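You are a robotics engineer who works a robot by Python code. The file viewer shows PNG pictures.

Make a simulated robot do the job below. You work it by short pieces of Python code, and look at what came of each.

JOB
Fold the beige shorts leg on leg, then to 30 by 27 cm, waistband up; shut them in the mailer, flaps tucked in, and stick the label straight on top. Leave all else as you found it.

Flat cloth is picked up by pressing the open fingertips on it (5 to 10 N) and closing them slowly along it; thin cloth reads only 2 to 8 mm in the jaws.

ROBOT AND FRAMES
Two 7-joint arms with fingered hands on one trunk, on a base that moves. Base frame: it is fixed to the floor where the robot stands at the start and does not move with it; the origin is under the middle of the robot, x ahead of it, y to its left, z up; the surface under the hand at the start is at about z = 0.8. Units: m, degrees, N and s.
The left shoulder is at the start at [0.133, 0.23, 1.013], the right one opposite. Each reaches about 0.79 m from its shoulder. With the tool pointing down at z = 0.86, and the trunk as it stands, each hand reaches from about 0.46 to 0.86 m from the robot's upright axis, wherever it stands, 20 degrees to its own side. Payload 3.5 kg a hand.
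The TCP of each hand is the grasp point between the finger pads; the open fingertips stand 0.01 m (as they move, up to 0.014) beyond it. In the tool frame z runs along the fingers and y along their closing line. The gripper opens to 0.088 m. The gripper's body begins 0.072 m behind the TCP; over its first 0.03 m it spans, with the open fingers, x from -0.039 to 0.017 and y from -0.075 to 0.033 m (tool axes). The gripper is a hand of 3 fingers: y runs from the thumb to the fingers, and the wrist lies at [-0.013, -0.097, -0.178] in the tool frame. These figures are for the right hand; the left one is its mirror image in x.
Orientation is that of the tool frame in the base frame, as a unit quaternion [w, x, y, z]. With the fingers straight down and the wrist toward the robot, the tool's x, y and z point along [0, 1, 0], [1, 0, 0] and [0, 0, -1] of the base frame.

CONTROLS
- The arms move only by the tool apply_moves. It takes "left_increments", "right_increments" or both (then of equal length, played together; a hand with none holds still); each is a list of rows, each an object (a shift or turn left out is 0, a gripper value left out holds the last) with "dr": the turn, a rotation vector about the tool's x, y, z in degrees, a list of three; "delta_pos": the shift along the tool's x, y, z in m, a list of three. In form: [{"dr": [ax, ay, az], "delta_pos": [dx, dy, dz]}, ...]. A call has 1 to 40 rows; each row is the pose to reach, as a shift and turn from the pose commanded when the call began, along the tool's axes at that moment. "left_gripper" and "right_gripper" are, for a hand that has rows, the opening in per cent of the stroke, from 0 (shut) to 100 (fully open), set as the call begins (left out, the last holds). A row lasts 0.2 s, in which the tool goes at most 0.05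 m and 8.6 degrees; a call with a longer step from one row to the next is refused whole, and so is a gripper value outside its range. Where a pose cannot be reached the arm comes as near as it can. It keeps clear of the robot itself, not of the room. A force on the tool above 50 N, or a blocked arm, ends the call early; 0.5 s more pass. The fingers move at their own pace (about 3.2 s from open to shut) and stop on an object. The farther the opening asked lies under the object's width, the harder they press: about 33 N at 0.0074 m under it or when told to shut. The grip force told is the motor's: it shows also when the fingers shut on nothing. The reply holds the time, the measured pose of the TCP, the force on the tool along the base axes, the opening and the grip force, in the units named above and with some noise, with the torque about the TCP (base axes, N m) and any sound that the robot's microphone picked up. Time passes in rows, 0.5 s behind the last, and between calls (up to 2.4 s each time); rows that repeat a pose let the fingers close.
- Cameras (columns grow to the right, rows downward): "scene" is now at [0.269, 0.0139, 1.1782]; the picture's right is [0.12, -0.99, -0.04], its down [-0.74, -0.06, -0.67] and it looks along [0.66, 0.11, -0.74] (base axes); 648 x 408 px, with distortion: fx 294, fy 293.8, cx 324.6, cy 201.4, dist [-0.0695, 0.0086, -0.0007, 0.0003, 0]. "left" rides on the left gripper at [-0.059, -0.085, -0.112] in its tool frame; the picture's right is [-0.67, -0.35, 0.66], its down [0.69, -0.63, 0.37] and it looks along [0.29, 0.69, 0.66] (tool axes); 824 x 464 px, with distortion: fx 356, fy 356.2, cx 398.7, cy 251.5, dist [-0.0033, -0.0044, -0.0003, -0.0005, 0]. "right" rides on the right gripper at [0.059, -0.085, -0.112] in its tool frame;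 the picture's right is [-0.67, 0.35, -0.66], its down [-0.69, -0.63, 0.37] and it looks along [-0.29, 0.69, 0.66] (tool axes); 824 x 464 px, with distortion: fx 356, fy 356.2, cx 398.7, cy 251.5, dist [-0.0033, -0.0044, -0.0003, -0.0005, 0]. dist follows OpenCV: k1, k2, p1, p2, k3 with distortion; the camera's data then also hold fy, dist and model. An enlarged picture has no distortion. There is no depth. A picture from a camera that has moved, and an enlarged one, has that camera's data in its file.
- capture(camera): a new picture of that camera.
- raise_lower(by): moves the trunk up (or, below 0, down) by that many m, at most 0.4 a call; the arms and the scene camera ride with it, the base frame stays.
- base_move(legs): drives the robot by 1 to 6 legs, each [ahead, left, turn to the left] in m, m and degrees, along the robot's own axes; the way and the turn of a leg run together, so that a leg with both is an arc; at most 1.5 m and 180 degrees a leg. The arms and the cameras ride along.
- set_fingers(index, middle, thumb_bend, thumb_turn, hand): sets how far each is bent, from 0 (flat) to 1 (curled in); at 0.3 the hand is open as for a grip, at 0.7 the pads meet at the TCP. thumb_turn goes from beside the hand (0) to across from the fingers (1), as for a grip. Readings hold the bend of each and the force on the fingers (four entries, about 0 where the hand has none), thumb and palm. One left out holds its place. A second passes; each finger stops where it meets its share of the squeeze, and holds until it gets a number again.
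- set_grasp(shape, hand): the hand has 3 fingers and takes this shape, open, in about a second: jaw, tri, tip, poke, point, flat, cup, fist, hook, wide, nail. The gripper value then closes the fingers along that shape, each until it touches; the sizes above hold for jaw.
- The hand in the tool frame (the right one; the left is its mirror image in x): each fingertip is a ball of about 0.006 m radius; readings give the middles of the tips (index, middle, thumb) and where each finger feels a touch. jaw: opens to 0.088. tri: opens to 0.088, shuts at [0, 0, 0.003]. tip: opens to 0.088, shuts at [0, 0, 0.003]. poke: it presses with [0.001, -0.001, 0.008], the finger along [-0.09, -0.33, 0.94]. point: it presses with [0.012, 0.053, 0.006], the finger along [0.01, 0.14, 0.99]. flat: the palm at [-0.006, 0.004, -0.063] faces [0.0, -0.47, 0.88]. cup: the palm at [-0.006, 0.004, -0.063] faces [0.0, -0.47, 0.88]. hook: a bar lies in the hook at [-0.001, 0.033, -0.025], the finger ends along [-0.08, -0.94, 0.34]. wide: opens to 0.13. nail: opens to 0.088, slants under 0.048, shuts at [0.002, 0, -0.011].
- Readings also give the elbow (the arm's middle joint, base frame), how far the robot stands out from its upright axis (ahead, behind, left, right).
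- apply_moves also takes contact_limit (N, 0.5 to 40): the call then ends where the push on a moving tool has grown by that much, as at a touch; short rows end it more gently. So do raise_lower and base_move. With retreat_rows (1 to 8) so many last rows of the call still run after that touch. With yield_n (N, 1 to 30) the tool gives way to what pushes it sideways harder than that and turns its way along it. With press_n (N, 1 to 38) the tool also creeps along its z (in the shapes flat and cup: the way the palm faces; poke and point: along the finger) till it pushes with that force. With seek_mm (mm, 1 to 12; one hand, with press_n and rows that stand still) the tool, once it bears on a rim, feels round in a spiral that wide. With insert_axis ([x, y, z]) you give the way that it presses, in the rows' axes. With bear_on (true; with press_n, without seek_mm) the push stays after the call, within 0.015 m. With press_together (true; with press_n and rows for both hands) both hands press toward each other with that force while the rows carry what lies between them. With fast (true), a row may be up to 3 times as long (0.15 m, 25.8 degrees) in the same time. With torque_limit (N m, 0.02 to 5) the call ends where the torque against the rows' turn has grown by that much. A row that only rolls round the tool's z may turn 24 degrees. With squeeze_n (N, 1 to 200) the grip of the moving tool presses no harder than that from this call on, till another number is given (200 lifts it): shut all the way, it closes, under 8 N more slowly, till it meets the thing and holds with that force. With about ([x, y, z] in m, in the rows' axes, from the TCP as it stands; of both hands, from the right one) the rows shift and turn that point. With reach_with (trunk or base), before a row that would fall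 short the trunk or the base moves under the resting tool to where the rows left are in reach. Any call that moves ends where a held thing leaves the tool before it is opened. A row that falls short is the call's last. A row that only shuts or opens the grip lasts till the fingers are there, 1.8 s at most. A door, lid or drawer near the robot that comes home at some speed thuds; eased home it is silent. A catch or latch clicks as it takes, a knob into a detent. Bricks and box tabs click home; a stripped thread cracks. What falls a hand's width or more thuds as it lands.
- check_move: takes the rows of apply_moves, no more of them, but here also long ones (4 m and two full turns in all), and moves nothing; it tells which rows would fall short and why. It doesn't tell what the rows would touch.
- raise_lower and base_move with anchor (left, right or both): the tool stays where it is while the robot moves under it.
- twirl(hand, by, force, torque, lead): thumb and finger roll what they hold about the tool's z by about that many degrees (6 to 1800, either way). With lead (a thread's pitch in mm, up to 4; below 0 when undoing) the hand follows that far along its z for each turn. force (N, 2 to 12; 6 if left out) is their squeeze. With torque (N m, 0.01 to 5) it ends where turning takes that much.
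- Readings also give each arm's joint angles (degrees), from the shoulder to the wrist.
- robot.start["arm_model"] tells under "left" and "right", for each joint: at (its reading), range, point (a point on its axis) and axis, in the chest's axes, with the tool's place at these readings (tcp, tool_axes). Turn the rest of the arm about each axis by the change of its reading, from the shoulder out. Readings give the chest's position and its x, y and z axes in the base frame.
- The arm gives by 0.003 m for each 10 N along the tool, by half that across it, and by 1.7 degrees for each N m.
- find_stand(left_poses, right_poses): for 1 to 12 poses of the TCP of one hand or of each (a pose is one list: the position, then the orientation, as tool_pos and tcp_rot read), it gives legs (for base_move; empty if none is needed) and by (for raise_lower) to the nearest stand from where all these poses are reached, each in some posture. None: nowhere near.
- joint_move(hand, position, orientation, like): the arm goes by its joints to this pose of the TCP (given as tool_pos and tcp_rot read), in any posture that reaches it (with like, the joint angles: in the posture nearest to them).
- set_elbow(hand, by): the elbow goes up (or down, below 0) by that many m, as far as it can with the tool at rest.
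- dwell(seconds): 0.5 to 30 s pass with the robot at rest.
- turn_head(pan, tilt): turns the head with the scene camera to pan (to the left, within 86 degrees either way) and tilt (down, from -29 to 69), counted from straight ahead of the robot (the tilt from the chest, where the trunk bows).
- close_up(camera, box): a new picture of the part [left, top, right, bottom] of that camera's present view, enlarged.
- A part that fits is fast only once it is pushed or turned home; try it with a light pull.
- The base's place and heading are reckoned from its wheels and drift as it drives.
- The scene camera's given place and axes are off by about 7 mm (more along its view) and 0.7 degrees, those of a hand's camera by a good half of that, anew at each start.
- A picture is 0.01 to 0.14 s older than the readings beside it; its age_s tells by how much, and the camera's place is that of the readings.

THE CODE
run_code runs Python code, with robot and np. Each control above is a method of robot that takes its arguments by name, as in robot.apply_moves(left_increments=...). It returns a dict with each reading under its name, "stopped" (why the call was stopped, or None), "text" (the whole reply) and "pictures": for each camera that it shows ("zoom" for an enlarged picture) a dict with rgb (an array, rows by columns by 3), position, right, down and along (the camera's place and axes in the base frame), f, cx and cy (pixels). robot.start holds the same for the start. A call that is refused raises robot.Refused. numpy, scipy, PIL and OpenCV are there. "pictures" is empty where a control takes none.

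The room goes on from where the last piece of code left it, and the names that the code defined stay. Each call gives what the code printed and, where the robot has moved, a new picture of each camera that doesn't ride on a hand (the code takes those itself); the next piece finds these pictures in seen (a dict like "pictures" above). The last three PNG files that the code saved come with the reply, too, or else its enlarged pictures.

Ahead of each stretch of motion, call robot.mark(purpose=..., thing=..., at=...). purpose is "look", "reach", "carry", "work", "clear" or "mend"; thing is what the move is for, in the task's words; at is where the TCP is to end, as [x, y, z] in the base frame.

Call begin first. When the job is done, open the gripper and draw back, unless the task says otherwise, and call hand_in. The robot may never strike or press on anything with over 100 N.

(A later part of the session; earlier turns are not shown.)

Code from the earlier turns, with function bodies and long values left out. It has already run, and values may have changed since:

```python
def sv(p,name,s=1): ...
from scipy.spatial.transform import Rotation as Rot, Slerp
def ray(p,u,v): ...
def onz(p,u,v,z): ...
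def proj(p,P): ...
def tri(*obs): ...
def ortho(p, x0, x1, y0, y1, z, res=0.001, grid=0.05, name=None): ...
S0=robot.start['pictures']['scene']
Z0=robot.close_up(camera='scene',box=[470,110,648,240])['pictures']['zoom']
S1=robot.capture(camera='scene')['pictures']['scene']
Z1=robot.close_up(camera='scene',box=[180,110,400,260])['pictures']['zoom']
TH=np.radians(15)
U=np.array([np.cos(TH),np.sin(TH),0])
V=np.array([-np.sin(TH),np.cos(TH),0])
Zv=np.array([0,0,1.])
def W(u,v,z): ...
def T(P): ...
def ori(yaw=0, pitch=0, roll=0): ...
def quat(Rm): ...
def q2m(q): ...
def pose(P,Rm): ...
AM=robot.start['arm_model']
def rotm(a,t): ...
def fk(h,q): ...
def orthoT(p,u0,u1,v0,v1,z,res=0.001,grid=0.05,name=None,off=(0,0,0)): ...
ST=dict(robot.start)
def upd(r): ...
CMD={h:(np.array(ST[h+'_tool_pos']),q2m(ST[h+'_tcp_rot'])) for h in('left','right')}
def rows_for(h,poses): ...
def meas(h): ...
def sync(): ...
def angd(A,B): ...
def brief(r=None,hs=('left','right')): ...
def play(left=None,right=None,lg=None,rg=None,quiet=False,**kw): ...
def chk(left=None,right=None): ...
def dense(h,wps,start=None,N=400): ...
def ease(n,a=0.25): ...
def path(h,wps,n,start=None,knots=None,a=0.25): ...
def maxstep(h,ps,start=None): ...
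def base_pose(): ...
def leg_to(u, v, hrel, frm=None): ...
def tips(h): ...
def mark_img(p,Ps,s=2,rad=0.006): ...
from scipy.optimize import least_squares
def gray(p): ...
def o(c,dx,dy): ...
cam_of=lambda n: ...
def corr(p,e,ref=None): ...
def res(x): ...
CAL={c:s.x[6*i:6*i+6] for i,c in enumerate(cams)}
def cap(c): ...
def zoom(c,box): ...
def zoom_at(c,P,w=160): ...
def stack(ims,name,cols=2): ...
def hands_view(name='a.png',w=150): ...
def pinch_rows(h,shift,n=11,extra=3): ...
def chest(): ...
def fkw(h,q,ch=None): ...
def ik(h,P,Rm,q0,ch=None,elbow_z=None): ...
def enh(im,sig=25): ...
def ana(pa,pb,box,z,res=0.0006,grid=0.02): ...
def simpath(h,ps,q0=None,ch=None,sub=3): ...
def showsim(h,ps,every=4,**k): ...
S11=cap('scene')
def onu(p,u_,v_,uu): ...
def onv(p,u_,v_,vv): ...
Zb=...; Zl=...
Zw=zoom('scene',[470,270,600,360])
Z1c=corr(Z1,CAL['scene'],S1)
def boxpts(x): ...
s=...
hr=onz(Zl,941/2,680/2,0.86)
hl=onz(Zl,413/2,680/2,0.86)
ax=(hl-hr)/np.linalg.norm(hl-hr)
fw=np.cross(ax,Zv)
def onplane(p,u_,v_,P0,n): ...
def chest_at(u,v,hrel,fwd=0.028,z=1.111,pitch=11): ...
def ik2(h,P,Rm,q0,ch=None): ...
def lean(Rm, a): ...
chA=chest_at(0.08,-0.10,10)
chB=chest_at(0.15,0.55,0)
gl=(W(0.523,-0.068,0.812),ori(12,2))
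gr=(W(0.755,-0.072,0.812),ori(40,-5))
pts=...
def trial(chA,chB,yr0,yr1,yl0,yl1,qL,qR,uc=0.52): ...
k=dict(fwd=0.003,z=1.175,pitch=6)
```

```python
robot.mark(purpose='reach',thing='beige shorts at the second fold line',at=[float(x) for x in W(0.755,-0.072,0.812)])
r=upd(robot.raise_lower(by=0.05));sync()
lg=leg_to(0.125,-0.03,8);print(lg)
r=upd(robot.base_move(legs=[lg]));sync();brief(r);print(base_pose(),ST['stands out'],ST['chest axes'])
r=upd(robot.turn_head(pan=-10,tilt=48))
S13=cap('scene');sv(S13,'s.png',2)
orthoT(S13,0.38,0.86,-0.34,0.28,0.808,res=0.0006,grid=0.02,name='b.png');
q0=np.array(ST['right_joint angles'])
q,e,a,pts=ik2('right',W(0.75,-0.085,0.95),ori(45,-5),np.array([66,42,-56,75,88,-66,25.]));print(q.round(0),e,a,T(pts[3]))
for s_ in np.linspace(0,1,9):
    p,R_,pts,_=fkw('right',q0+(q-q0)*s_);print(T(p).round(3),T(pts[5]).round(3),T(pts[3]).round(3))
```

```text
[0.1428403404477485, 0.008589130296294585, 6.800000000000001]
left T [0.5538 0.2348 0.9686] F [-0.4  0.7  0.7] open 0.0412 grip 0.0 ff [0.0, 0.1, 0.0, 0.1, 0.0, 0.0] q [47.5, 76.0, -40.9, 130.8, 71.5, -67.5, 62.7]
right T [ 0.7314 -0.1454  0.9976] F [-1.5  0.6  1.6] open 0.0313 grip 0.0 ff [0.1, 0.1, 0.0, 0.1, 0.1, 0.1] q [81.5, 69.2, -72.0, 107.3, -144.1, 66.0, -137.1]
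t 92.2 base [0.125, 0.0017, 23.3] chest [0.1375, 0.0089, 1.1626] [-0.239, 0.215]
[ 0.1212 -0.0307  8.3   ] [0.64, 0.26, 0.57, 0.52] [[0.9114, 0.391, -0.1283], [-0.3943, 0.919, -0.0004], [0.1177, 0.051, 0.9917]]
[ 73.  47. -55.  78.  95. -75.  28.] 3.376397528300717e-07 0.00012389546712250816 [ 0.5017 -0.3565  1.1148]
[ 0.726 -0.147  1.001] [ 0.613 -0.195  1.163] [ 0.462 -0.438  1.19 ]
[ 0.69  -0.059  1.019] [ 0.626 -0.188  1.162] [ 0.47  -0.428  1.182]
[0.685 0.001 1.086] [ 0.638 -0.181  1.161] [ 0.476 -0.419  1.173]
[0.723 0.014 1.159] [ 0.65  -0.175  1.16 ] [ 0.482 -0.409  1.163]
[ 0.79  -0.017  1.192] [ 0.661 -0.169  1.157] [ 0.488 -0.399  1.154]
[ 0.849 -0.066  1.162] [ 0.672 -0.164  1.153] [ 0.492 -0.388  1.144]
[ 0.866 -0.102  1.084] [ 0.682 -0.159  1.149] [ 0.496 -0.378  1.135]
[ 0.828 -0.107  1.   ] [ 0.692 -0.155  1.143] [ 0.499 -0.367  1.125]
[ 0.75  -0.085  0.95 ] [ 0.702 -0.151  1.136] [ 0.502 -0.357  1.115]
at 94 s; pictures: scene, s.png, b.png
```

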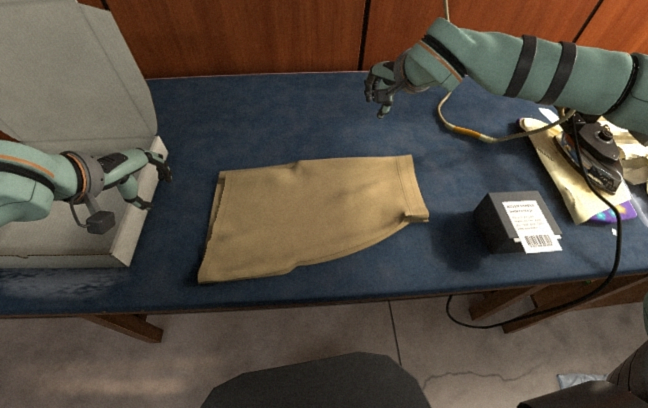

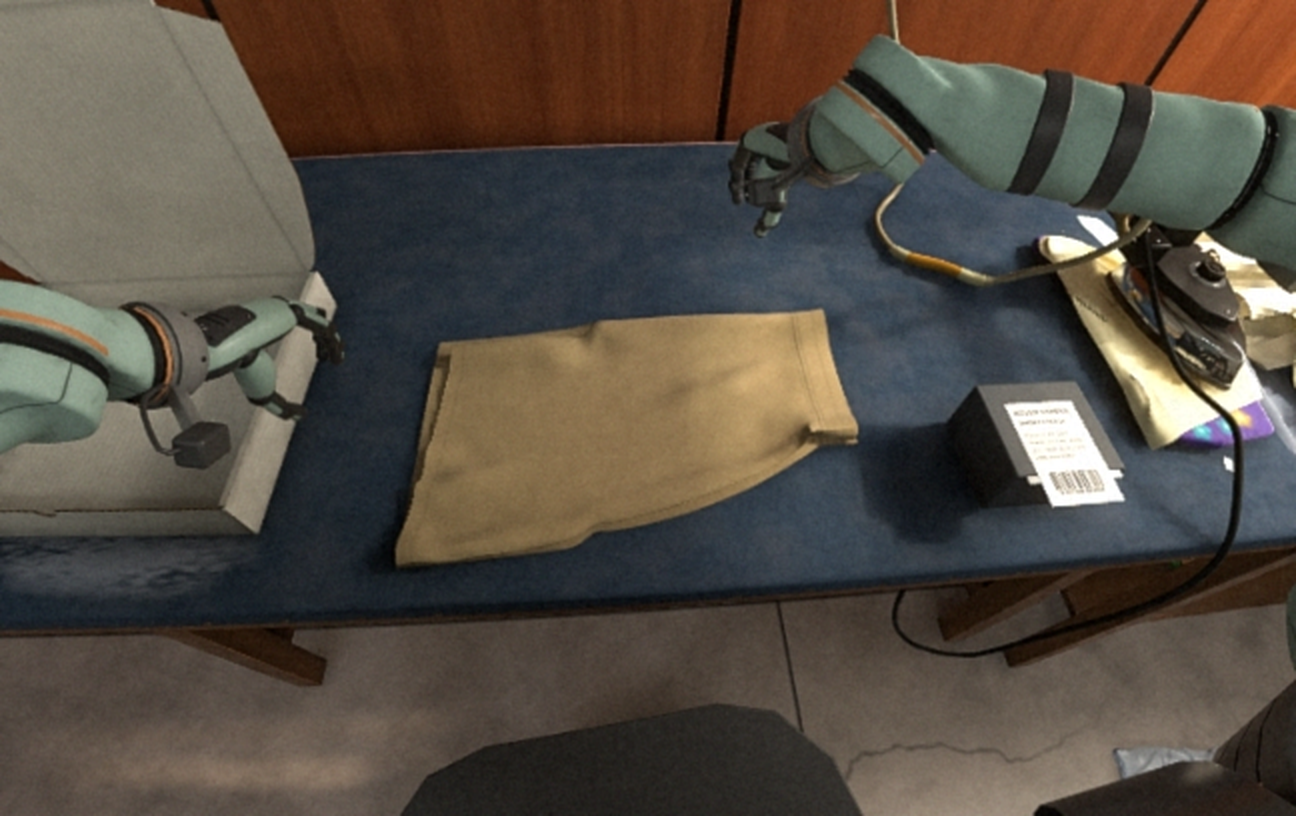

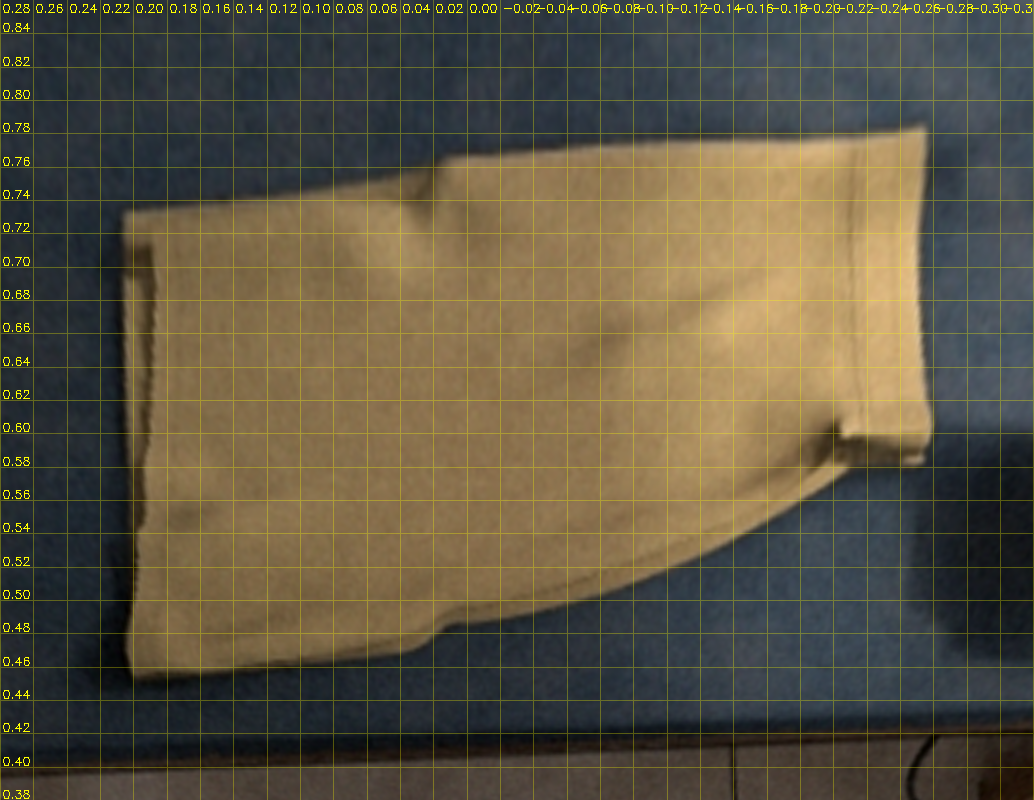

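```python
def jmove(h,P,Rm,like):
    r=upd(robot.joint_move(hand=h,position=[float(x) for x in P],orientation=quat(Rm),like=[float(x) for x in like]));sync();brief(r,(h,));print(T(ST[h+'_elbow']));return r
try:
    jmove('right',W(0.75,-0.08,0.95),ori(45,-5),q)
except robot.Refused as e: print('refused',e)
```

```text
right T [ 0.7494 -0.0798  0.9506] F [-0.7  1.7  2.2] open 0.0313 grip 0.0 ff [0.0, 0.0, 0.0, 0.0, 0.0, 0.0] q [73.9, 47.4, -55.6, 79.9, 94.6, -75.0, 29.6]
t 97.6 base [0.1248, 0.0016, 23.3] chest [0.136, 0.0082, 1.1621] [-0.239, 0.215]
[ 0.5027 -0.3573  1.118 ]
at 98 s; pictures: scene
```

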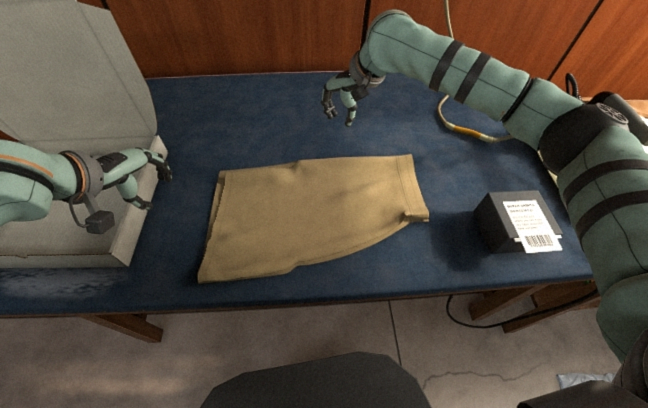

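```python
Lp=path('left',[(W(0.535,0.03,0.92),ori(0,4)),(W(0.522,-0.069,0.84),ori(12,2))],14)
Rp=path('right',[(W(0.756,-0.066,0.84),ori(15,-5))],14)
t=chk(Lp+[(W(0.522,-0.069,0.81),ori(12,2))],Rp+[(W(0.756,-0.066,0.81),ori(15,-5))]);showsim('left',Lp,5);showsim('right',Rp,7)
if 'every' in t:
    r=play(Lp,Rp,lg=48,rg=36);print(T(ST['left_elbow']),T(ST['right_elbow']))
    print([T(x) for x in tips('left')],[T(x) for x in tips('right')])
    hands_view(w=110);L11=cap('left');R11=cap('right')
    stack([ana(L11,S13,(0.45,0.59,-0.15,-0.01),z,res=0.0003) for z in (0.802,0.808,0.814)]+[ana(R11,S13,(0.69,0.83,-0.12,0.02),z,res=0.0003) for z in (0.805,0.812,0.819)],'b.png',3)
```

```text
every row is in reach
l 4 [  60.   52.  -54.  133.   68. -102.   99.] elbow [0.349 0.425 1.073] wrist [0.432 0.154 1.12 ] err 0.000
l 9 [  66.   21.  -69.  115.   70. -130.  136.] elbow [0.413 0.276 1.024] wrist [ 0.423 -0.008  1.067] err 0.000
l 13 [  65.    7.  -75.  100.   65. -131.  144.] elbow [0.405 0.208 0.998] wrist [ 0.419 -0.078  1.014] err 0.000
r 6 [ 71.  43. -60.  78.  80. -71.  49.] elbow [ 0.502 -0.342  1.092] wrist [ 0.689 -0.124  1.081] err 0.000
r 13 [ 68.  37. -63.  74.  68. -72.  68.] elbow [ 0.5   -0.318  1.065] wrist [ 0.681 -0.099  1.026] err 0.000
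left T [ 0.5223 -0.0689  0.8395] F [-0.5  2.8  1.3] open 0.0418 grip 0.2 ff [0.0, 0.0, 0.0, 0.1, 0.0, 0.0] q [64.0, 7.0, -74.6, 100.6, 64.9, -132.0, 144.9]
right T [ 0.757  -0.0658  0.8393] F [-1.6  0.2  0.7] open 0.0322 grip 0.0 ff [0.0, 0.1, 0.0, 0.0, 0.1, 0.0] q [68.0, 37.3, -62.6, 74.5, 67.5, -72.5, 68.7]
t 101.4 base [0.1248, 0.0016, 23.3] chest [0.1367, 0.007, 1.1621] [-0.239, 0.215]
[0.403  0.2098 0.996 ] [ 0.4992 -0.3201  1.065 ]
[array([ 0.5501, -0.0679,  0.8375]), array([ 0.5475, -0.0542,  0.8372]), array([ 0.4955, -0.0738,  0.8354])] [array([ 0.7765, -0.0556,  0.8341]), array([ 0.7802, -0.069 ,  0.835 ]), array([ 0.7348, -0.0717,  0.8392])]
at 101 s; pictures: scene, a.png, b.png
```

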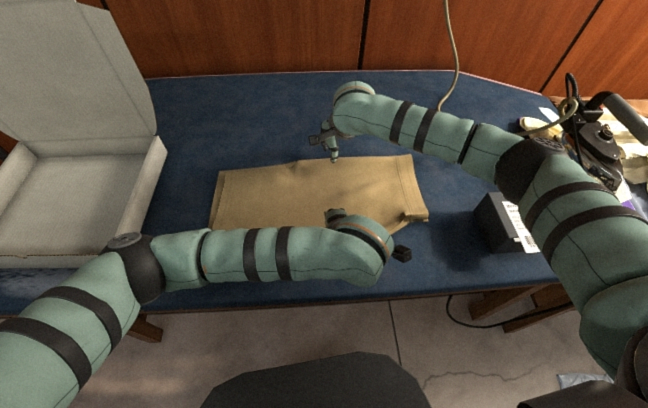

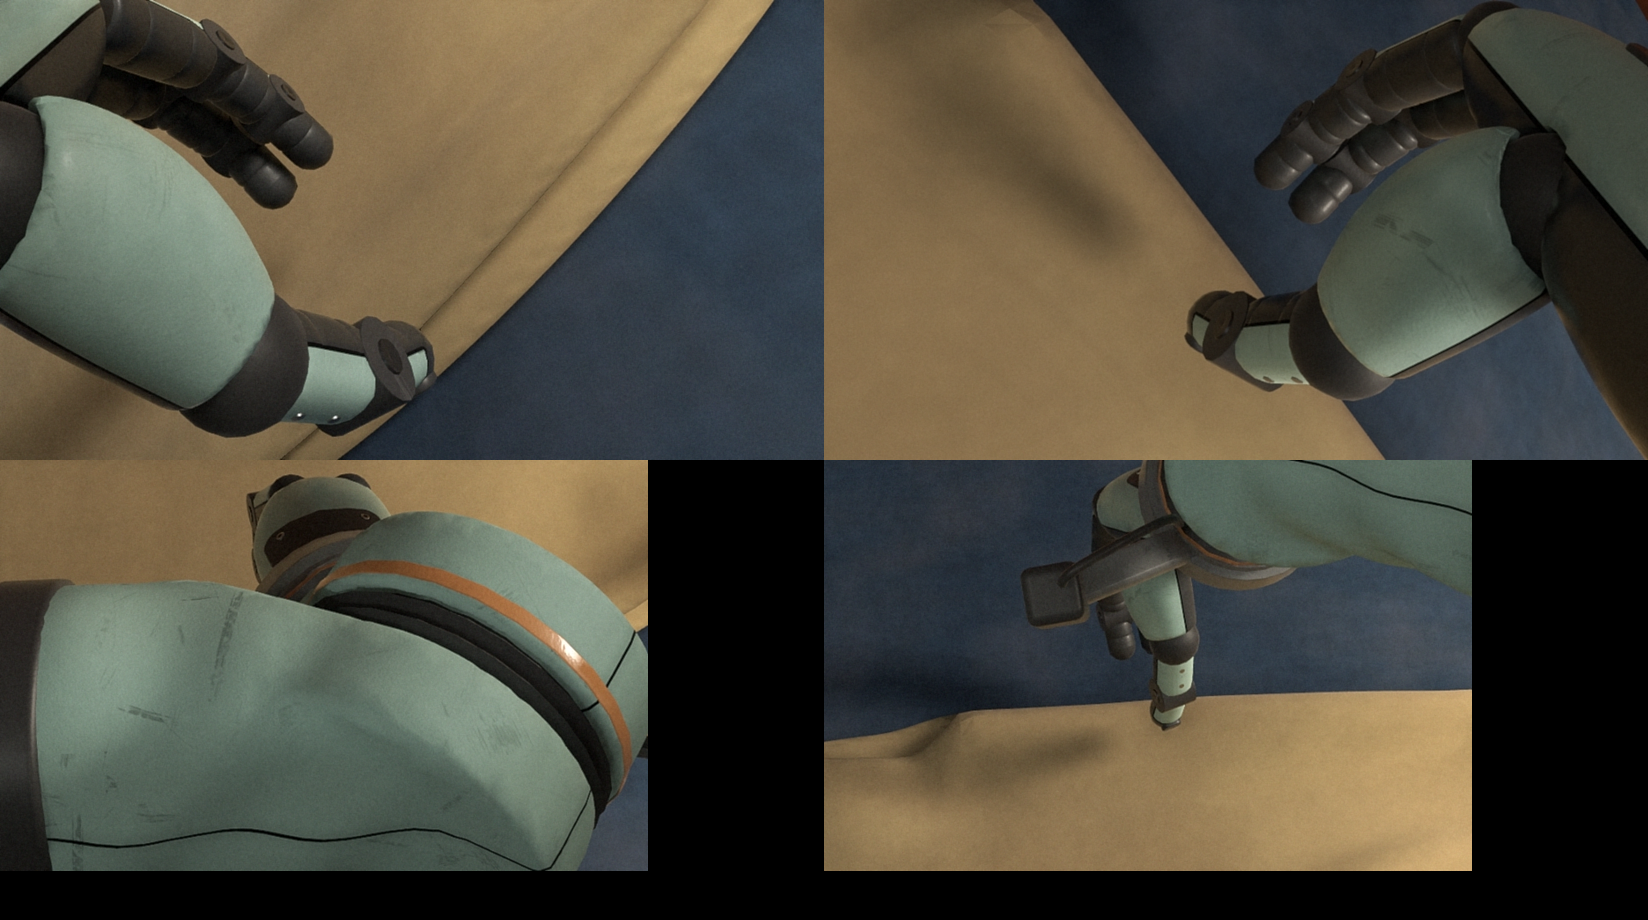

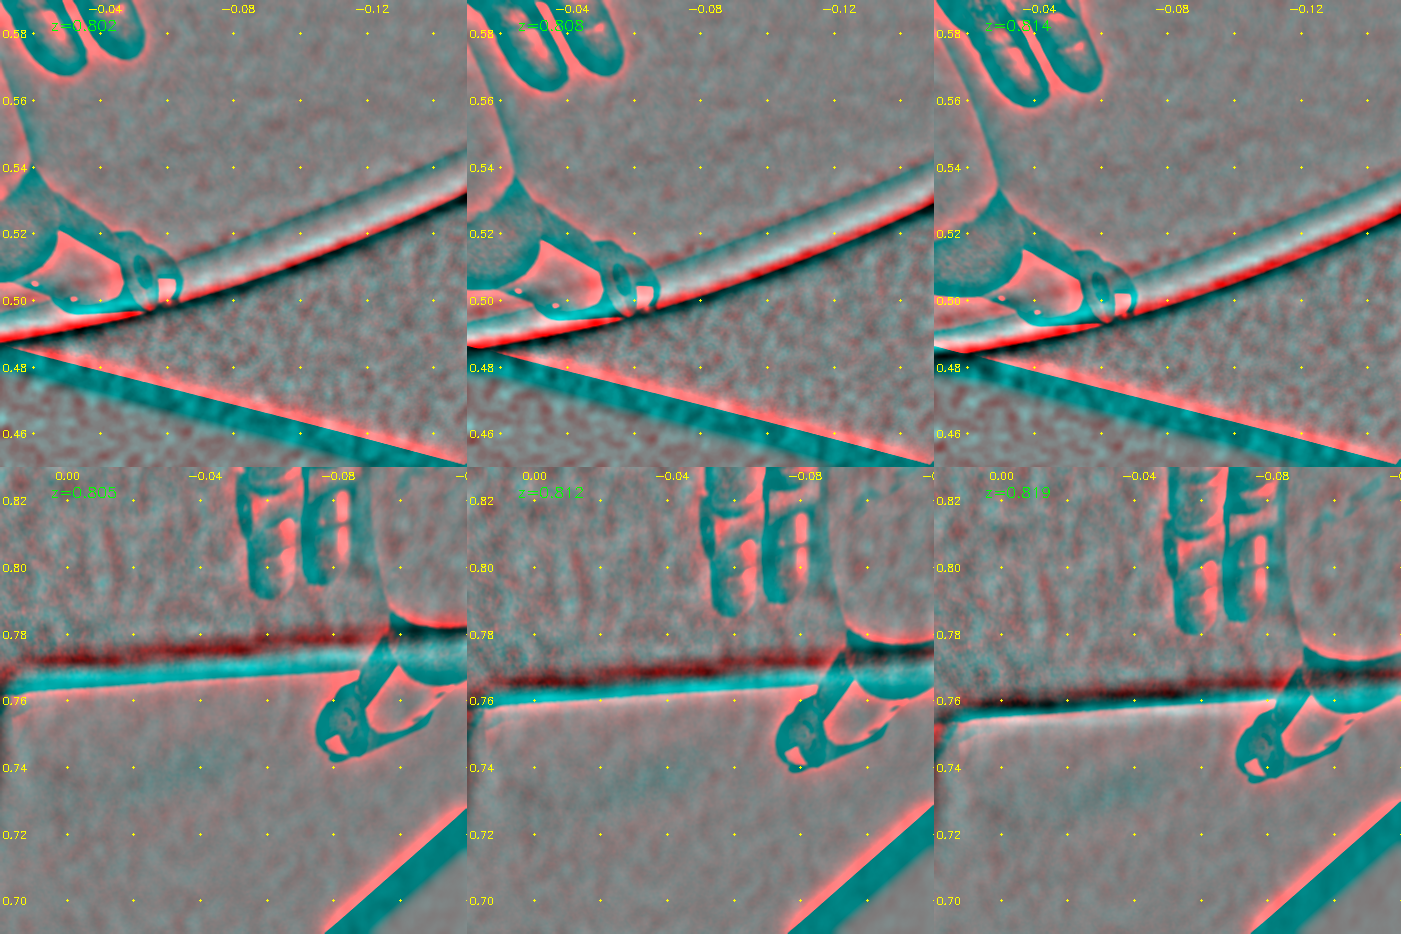

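```python
Lp=path('left',[(W(0.5205,-0.069,0.818),ori(12,2))],4);Lp+=[Lp[-1]]*6
Rp=path('right',[(W(0.7545,-0.066,0.819),ori(15,-5))],4);Rp+=[Rp[-1]]*6
r=play(Lp,Rp,press_n=6)
print([T(x) for x in tips('left')],[T(x) for x in tips('right')],ST['left_moment'],ST['right_moment'])
hands_view(w=110)
```

```text
left T [ 0.5207 -0.0691  0.8158] F [-1.4  3.3  1.8] open 0.0418 grip 0.0 ff [0.0, 0.1, 0.1, 0.1, 0.0, 0.0] q [62.8, 6.9, -77.3, 98.2, 60.4, -126.9, 143.1]
right T [ 0.7552 -0.0658  0.816 ] F [-0.6 -0.7  2.5] open 0.0322 grip 0.0 ff [0.1, 0.1, 0.0, 0.1, 0.1, 0.0] q [66.2, 35.8, -63.2, 72.4, 64.7, -69.6, 67.9]
t 103.9 base [0.1248, 0.0016, 23.3] chest [0.1367, 0.0069, 1.1621] [-0.239, 0.215]
[array([ 0.5485, -0.0681,  0.8138]), array([ 0.5459, -0.0544,  0.8135]), array([ 0.4939, -0.074 ,  0.8117])] [array([ 0.7748, -0.0556,  0.8108]), array([ 0.7784, -0.069 ,  0.8117]), array([ 0.7331, -0.0717,  0.8159])] [-0.25, -0.19, -0.37] [-0.05, 0.15, 0.15]
at 104 s; pictures: scene, a.png
```

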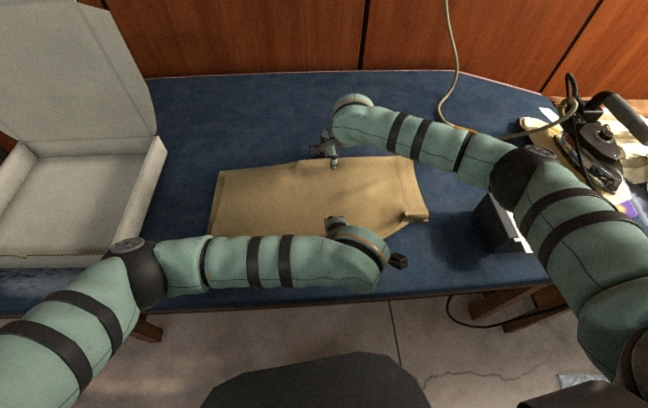

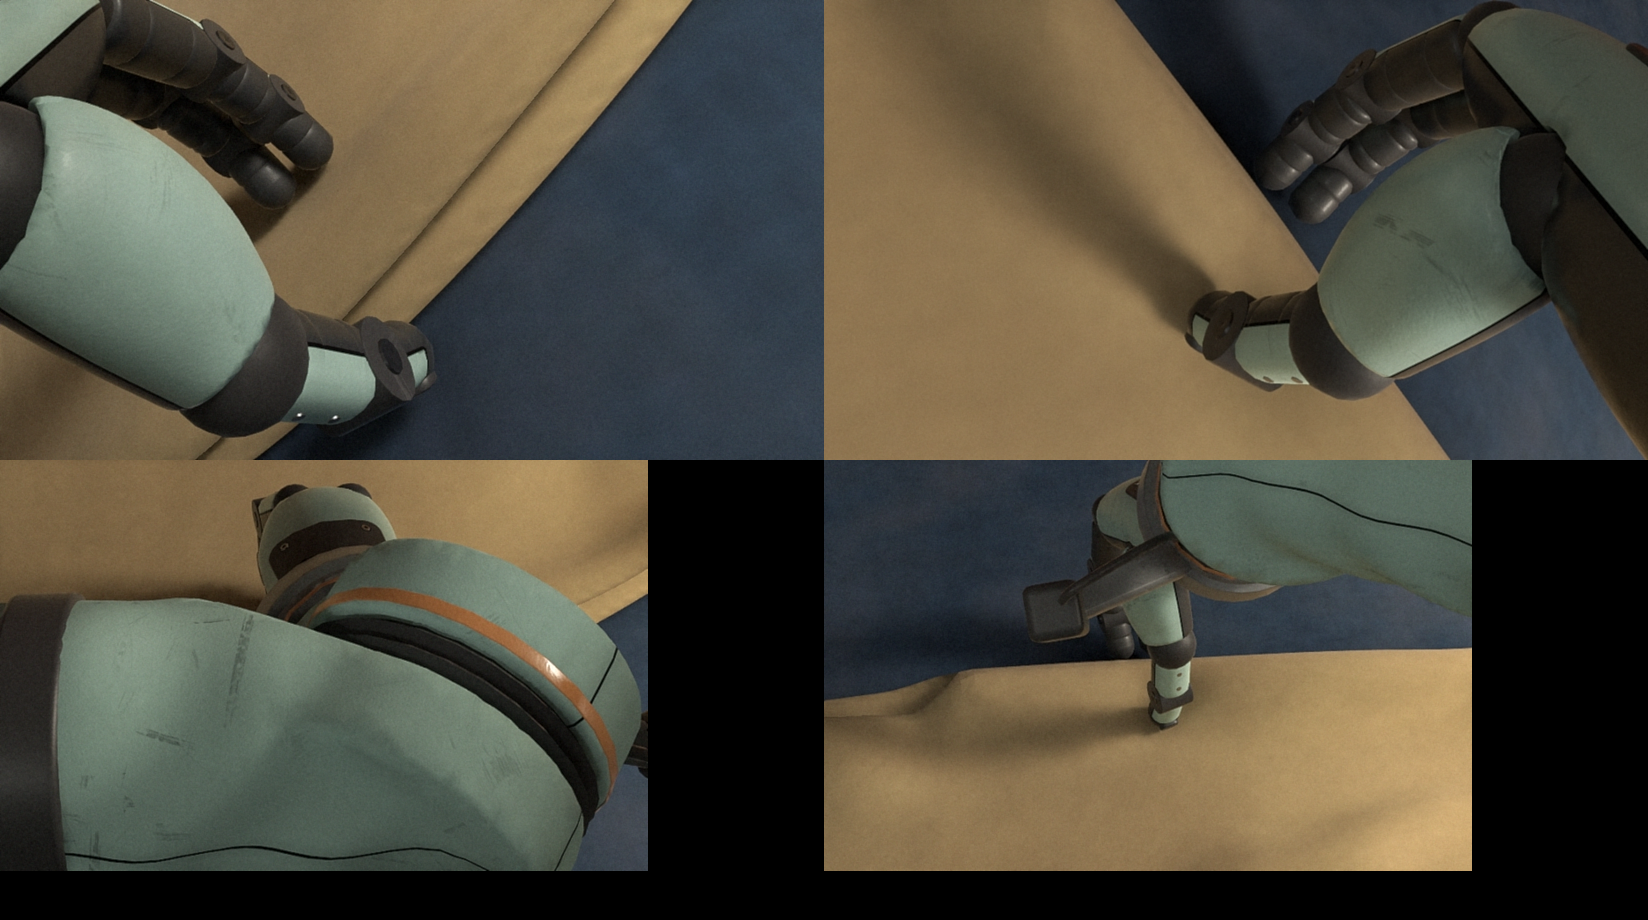

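```python
Lp=path('left',[(W(0.5205,-0.069,0.8112),ori(12,2))],2);Lp+=[Lp[-1]]*4
Rp=path('right',[(W(0.7545,-0.066,0.811),ori(15,-5))],2);Rp+=[Rp[-1]]*4
r=play(Lp,Rp,press_n=6)
print([T(x) for x in tips('left')],[T(x) for x in tips('right')],ST['left_moment'],ST['right_moment'])
hands_view(w=110)
```

```text
left T [ 0.5212 -0.0686  0.8117] F [-2.2  1.   5.8] open 0.0415 grip 0.0 ff [0.0, 0.0, 0.1, 0.0, 0.0, 0.0] q [62.7, 7.0, -77.9, 97.7, 59.1, -125.6, 142.6]
right T [ 0.7544 -0.0661  0.8118] F [-0.8  0.5  5.1] open 0.0302 grip 0.0 ff [1.9, 0.4, 0.0, 0.0, 0.0, 0.0] q [65.8, 35.5, -63.3, 71.9, 64.1, -68.8, 67.6]
t 105.6 base [0.1248, 0.0016, 23.3] chest [0.1356, 0.0065, 1.1621] [-0.239, 0.215]
[array([ 0.5491, -0.0677,  0.8099]), array([ 0.5465, -0.054 ,  0.8096]), array([ 0.4945, -0.0734,  0.8074])] [array([ 0.774 , -0.0559,  0.8067]), array([ 0.7773, -0.0684,  0.8068]), array([ 0.7333, -0.0717,  0.8108])] [-0.14, -0.37, -0.33] [-0.09, -0.03, 0.01]
at 106 s; pictures: scene, a.png
```

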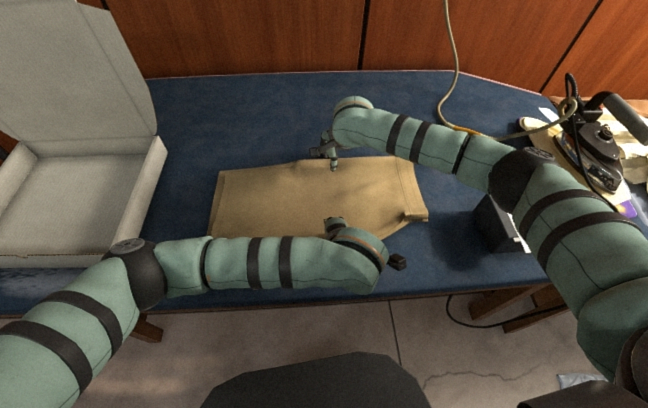

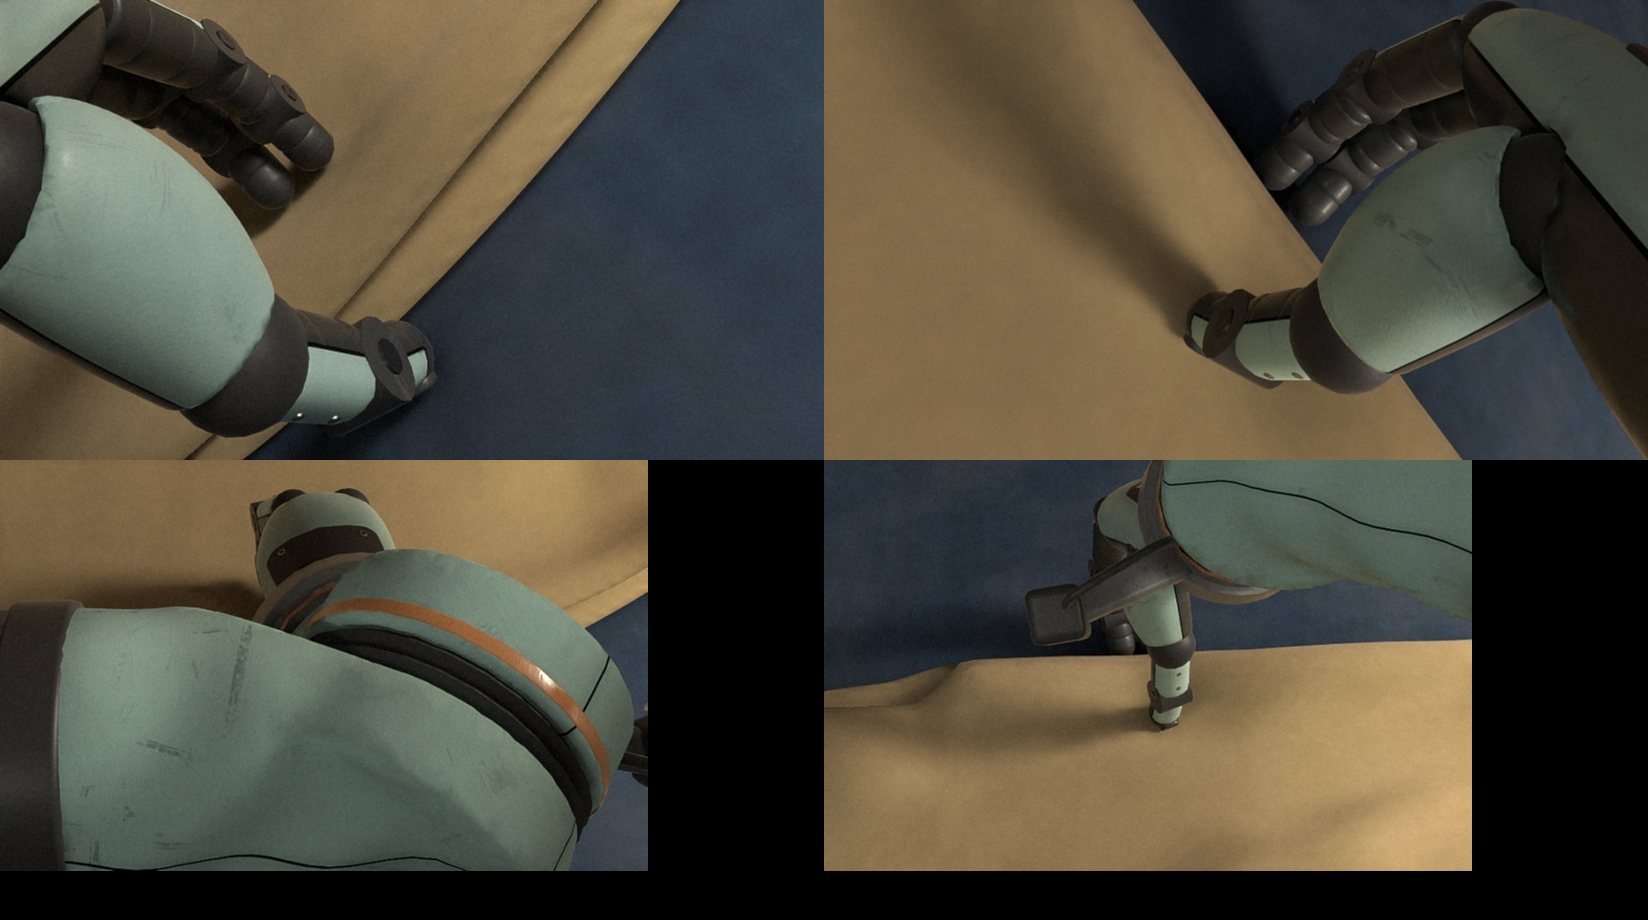

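```python
robot.mark(purpose='work',thing='beige shorts: second fold',at=[float(x) for x in W(0.74,-0.07,1.12)])
r=play(pinch_rows('left',0.017,7,3),pinch_rows('right',-0.012,5,5),lg=0,rg=0,press_n=5)
print(ST['left_fingertips'],ST['right_fingertips'])
hands_view(w=110)
```

```text
left T [ 0.5381 -0.0645  0.8137] F [1.3 2.5 4. ] open 0.0 grip 33.0 ff [0.1, 0.0, 0.0, 0.0, 0.0, 0.0] q [64.0, 7.7, -77.0, 95.6, 58.5, -122.1, 139.3]
right T [ 0.7429 -0.0688  0.8134] F [ 0.5 -0.2  5.8] open 0.0 grip 33.3 ff [0.0, 0.0, 0.0, 0.1, 0.0, 0.0] q [64.7, 37.3, -63.2, 76.4, 63.5, -70.6, 70.4]
t 108.3 base [0.1248, 0.0016, 23.3] chest [0.1358, 0.007, 1.1621] [-0.239, 0.215]
[[-0.0062, 0.002, 0.003], [0.0101, 0.0043, 0.0039], [0.001, -0.0082, 0.0022]] [[0.0063, 0.0054, 0.0041], [-0.0088, 0.0071, 0.0042], [0.001, -0.0053, 0.0028]]
at 109 s; pictures: scene, a.png
```

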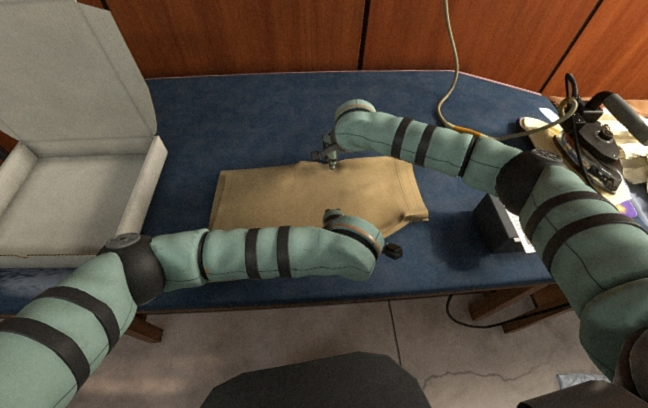

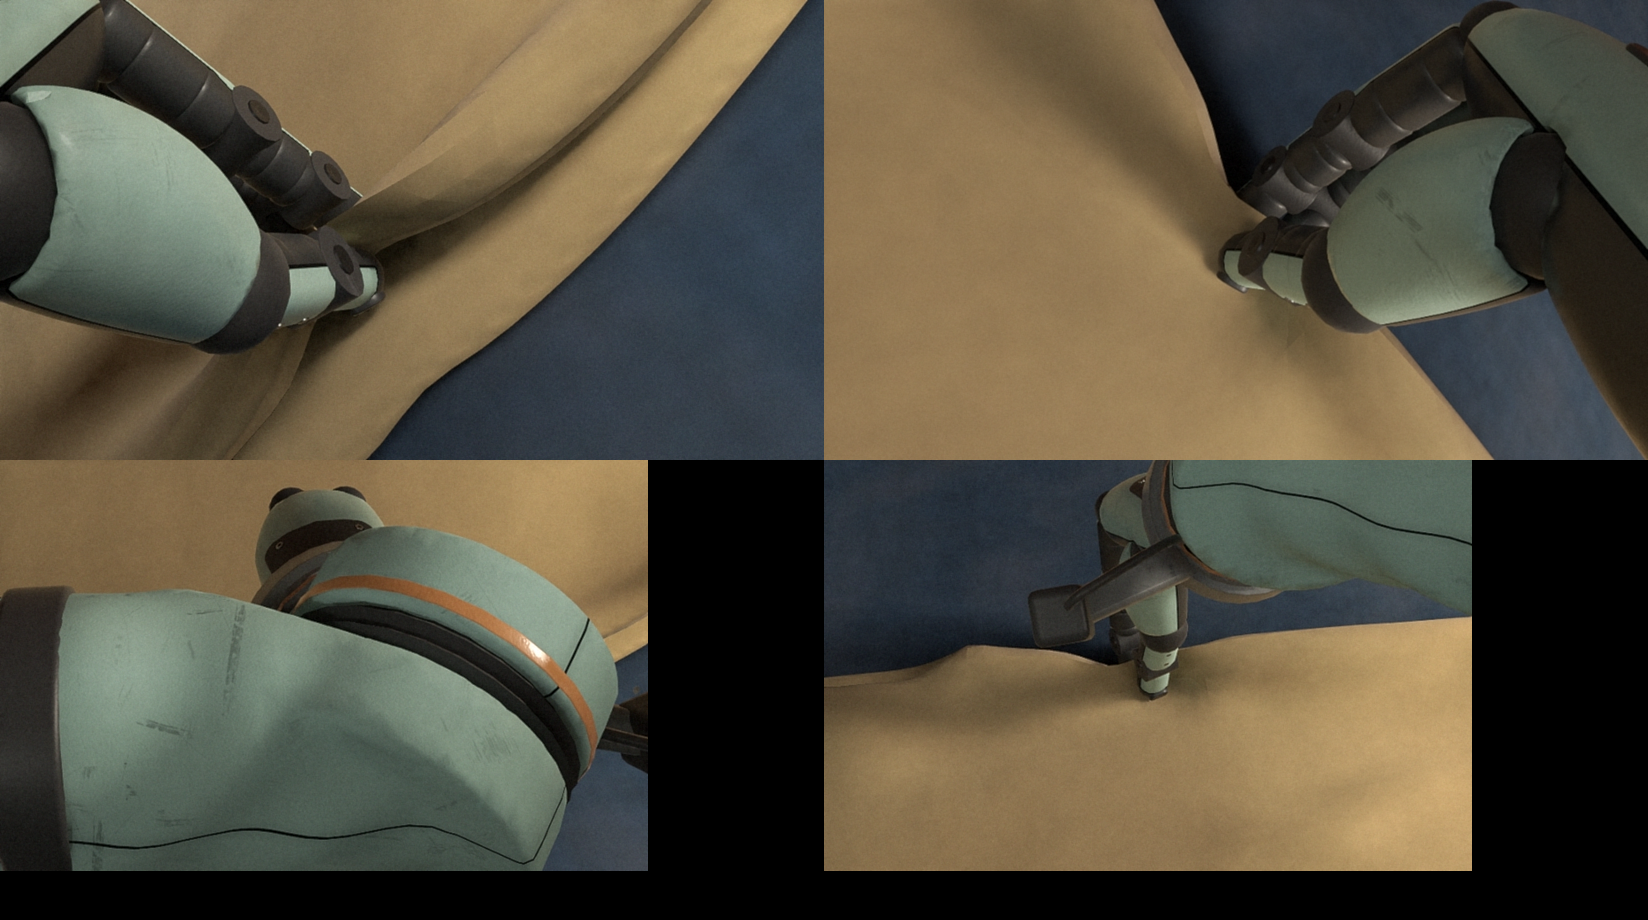

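```python
robot.mark(purpose='mend',thing='beige shorts: both side seams',at=[float(x) for x in W(0.537,-0.065,0.812)])
Lp=path('left',[(W(0.53,-0.067,0.8195),ori(12,7)),(W(0.519,-0.069,0.823),ori(12,14))],8,a=0.1);Lp+=path('left',[(W(0.519,-0.069,0.8155),ori(12,14))],3,start=Lp[-1]);Lp+=[Lp[-1]]*2
t=chk(Lp+[(W(0.537,-0.065,0.81),ori(12,14))],None)
if 'every' in t:
    r=play(Lp,None,lg=48);print([T(x) for x in tips('left')],ST['left_fingertips'])
    stack([zoom('left',[290,190,640,440]),cap('left')],'a.png')
```

```text
every row is in reach
left T [ 0.5175 -0.0699  0.8163] F [-2.8  0.3  6.4] open 0.042 grip 0.1 ff [0.1, 0.0, 0.0, 0.0, 6.1, 0.0] q [60.8, 5.1, -83.0, 99.0, 50.6, -132.5, 149.3]
right T [ 0.7429 -0.0688  0.8135] F [ 0.8 -0.6  7.5] open 0.0 grip 32.8 ff [0.0, 0.1, 0.0, 0.0, 0.0, 0.0] q [64.6, 37.1, -63.3, 75.9, 63.3, -70.2, 70.1]
t 111.3 base [0.1248, 0.0016, 23.3] chest [0.1347, 0.0065, 1.1632] [-0.239, 0.215]
[array([ 0.5452, -0.07  ,  0.8199]), array([ 0.5424, -0.0564,  0.8194]), array([ 0.4925, -0.0751,  0.8083])] [[-0.0057, 0.0272, 0.0029], [0.0082, 0.0271, 0.0033], [0.0, -0.0267, 0.0018]]
at 111 s; pictures: scene, a.png
```

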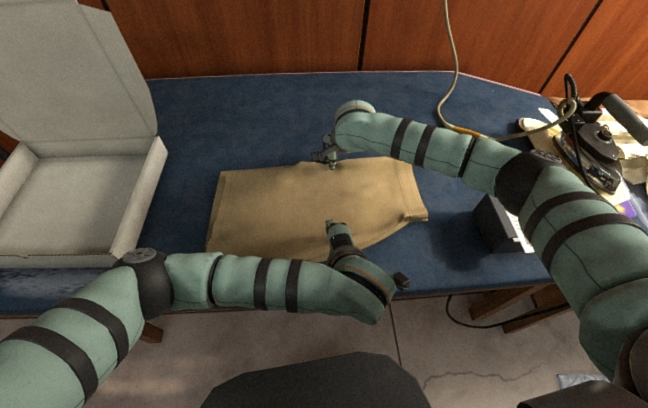

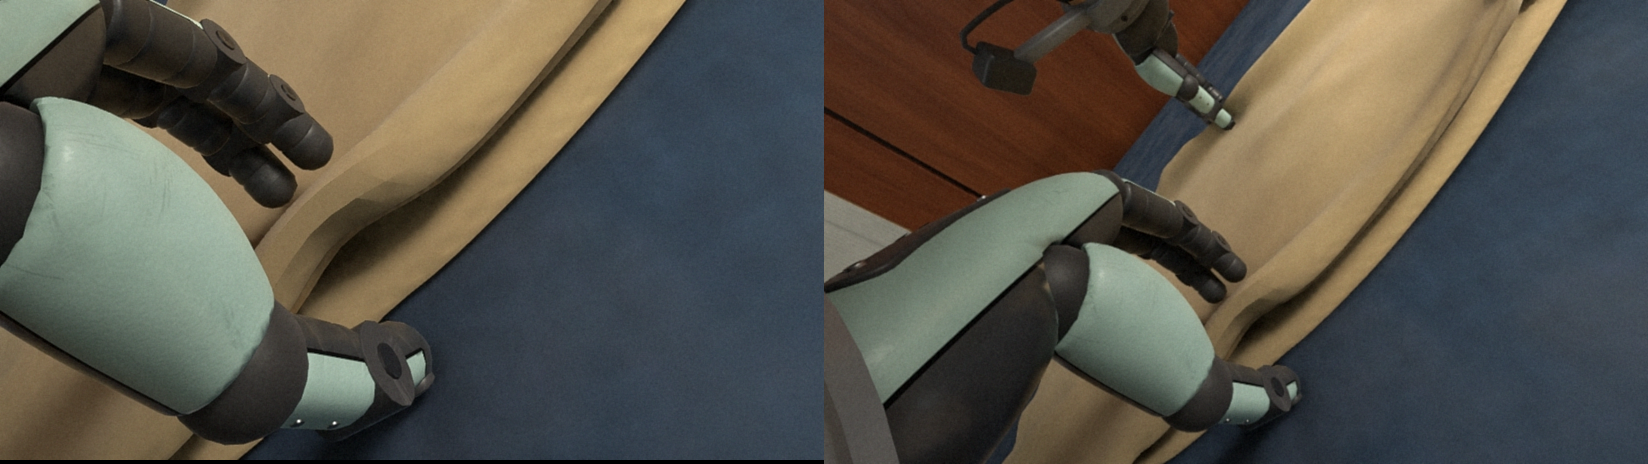

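```python
print(T(CMD['left'][0]))
hd=np.array([np.cos(np.radians(12)),np.sin(np.radians(12)),0])
p0=T(CMD['left'][0]);p1=p0+hd*0.012+[0,0,-0.0021]
Lp=path('left',[(W(*p1),ori(12,14))],3,a=0.02);Lp+=[Lp[-1]]*2
r=play(Lp,None,lg=24);print([T(x) for x in tips('left')],ST['left_fingertips'])
stack([zoom('left',[330,230,570,400]),cap('left')],'a.png')
```

```text
[ 0.519  -0.069   0.8155]
left T [ 0.5301 -0.0674  0.8117] F [-1.6  2.3  3. ] open 0.011 grip 0.1 ff [0.1, 0.0, 0.0, 0.0, 0.0, 0.0] q [62.2, 5.6, -83.5, 96.9, 49.2, -128.5, 147.5]
right T [ 0.743  -0.0689  0.8135] F [ 1.1 -0.6  7.3] open 0.0 grip 32.7 ff [0.0, 0.0, 0.0, 0.0, 0.1, 0.0] q [64.6, 37.2, -63.3, 76.0, 63.2, -70.2, 70.2]
t 113.5 base [0.1248, 0.0016, 23.3] chest [0.1349, 0.0066, 1.1632] [-0.239, 0.215]
[array([ 0.541 , -0.0698,  0.8114]), array([ 0.5384, -0.0571,  0.8109]), array([ 0.5226, -0.0683,  0.809 ])] [[-0.0046, 0.0098, 0.0027], [0.0084, 0.0097, 0.0032], [0.0006, -0.008, 0.0008]]
at 114 s; pictures: scene, a.png
```

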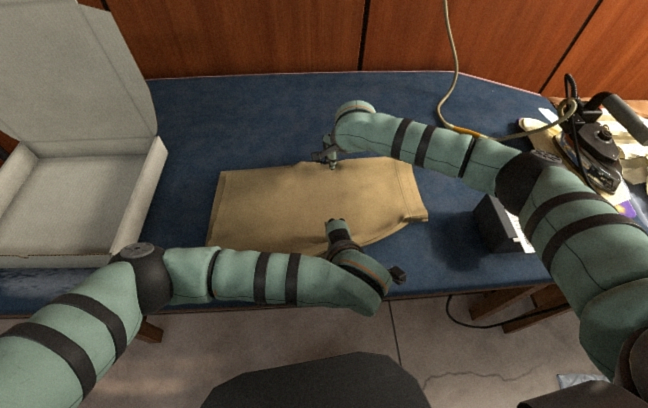

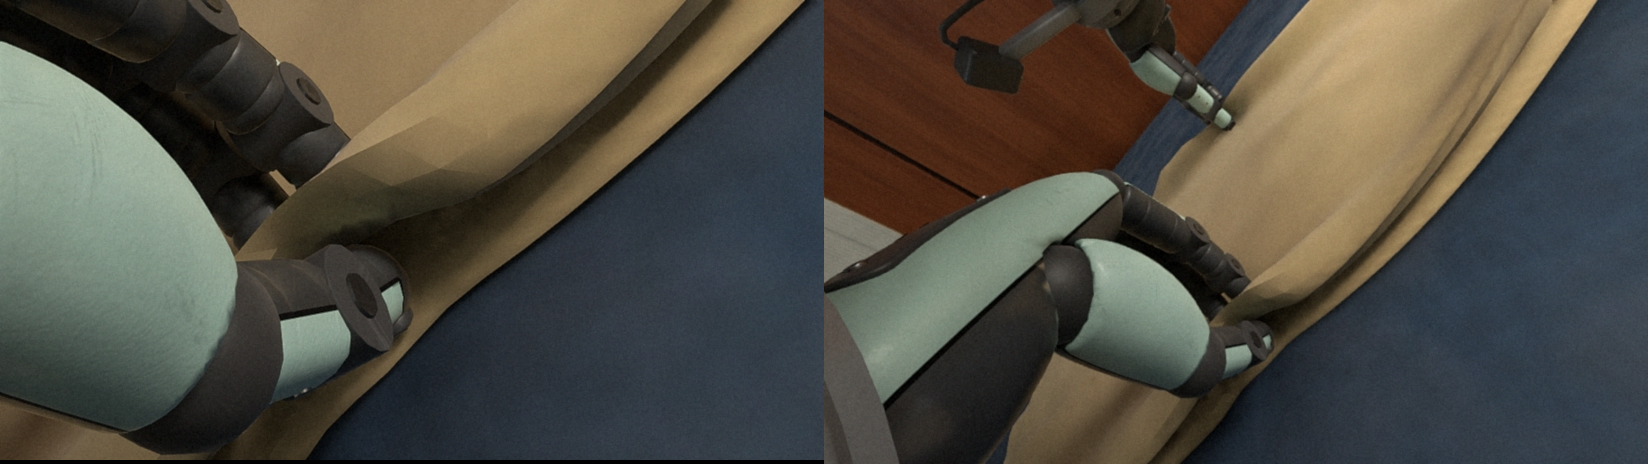

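```python
sync()
Lp=path('left',[(W(0.534,-0.0665,0.819),ori(12,12)),(W(0.5375,-0.0655,0.8215),ori(12,10))],6,a=0.1);Lp+=path('left',[(W(0.5375,-0.0655,0.8145),ori(12,10))],3,start=Lp[-1]);Lp+=[Lp[-1]]*3
r=play(Lp,None,lg=46,press_n=7);print([T(x) for x in tips('left')],ST['left_fingertips'])
stack([zoom('left',[330,230,570,420]),cap('left')],'a.png')
```

```text
left T [ 0.5373 -0.0659  0.8153] F [-2.1  1.1  7.5] open 0.0397 grip 0.0 ff [0.0, 0.0, 0.0, 0.0, 0.0, 0.0] q [62.8, 6.3, -80.4, 96.2, 52.1, -126.4, 144.2]
right T [ 0.7429 -0.069   0.8135] F [0.5 0.2 7. ] open 0.0 grip 32.8 ff [0.0, 0.1, 0.1, 0.0, 0.0, 0.0] q [64.6, 37.1, -63.3, 76.0, 63.3, -70.2, 70.1]
t 116.4 base [0.1248, 0.0016, 23.3] chest [0.1349, 0.0063, 1.1631] [-0.239, 0.215]
[array([ 0.5637, -0.0652,  0.8172]), array([ 0.5609, -0.0519,  0.8174]), array([ 0.5129, -0.0711,  0.8074])] [[-0.0049, 0.0259, 0.0027], [0.0087, 0.026, 0.0025], [0.0, -0.0259, 0.0034]]
at 116 s; pictures: scene, a.png
```

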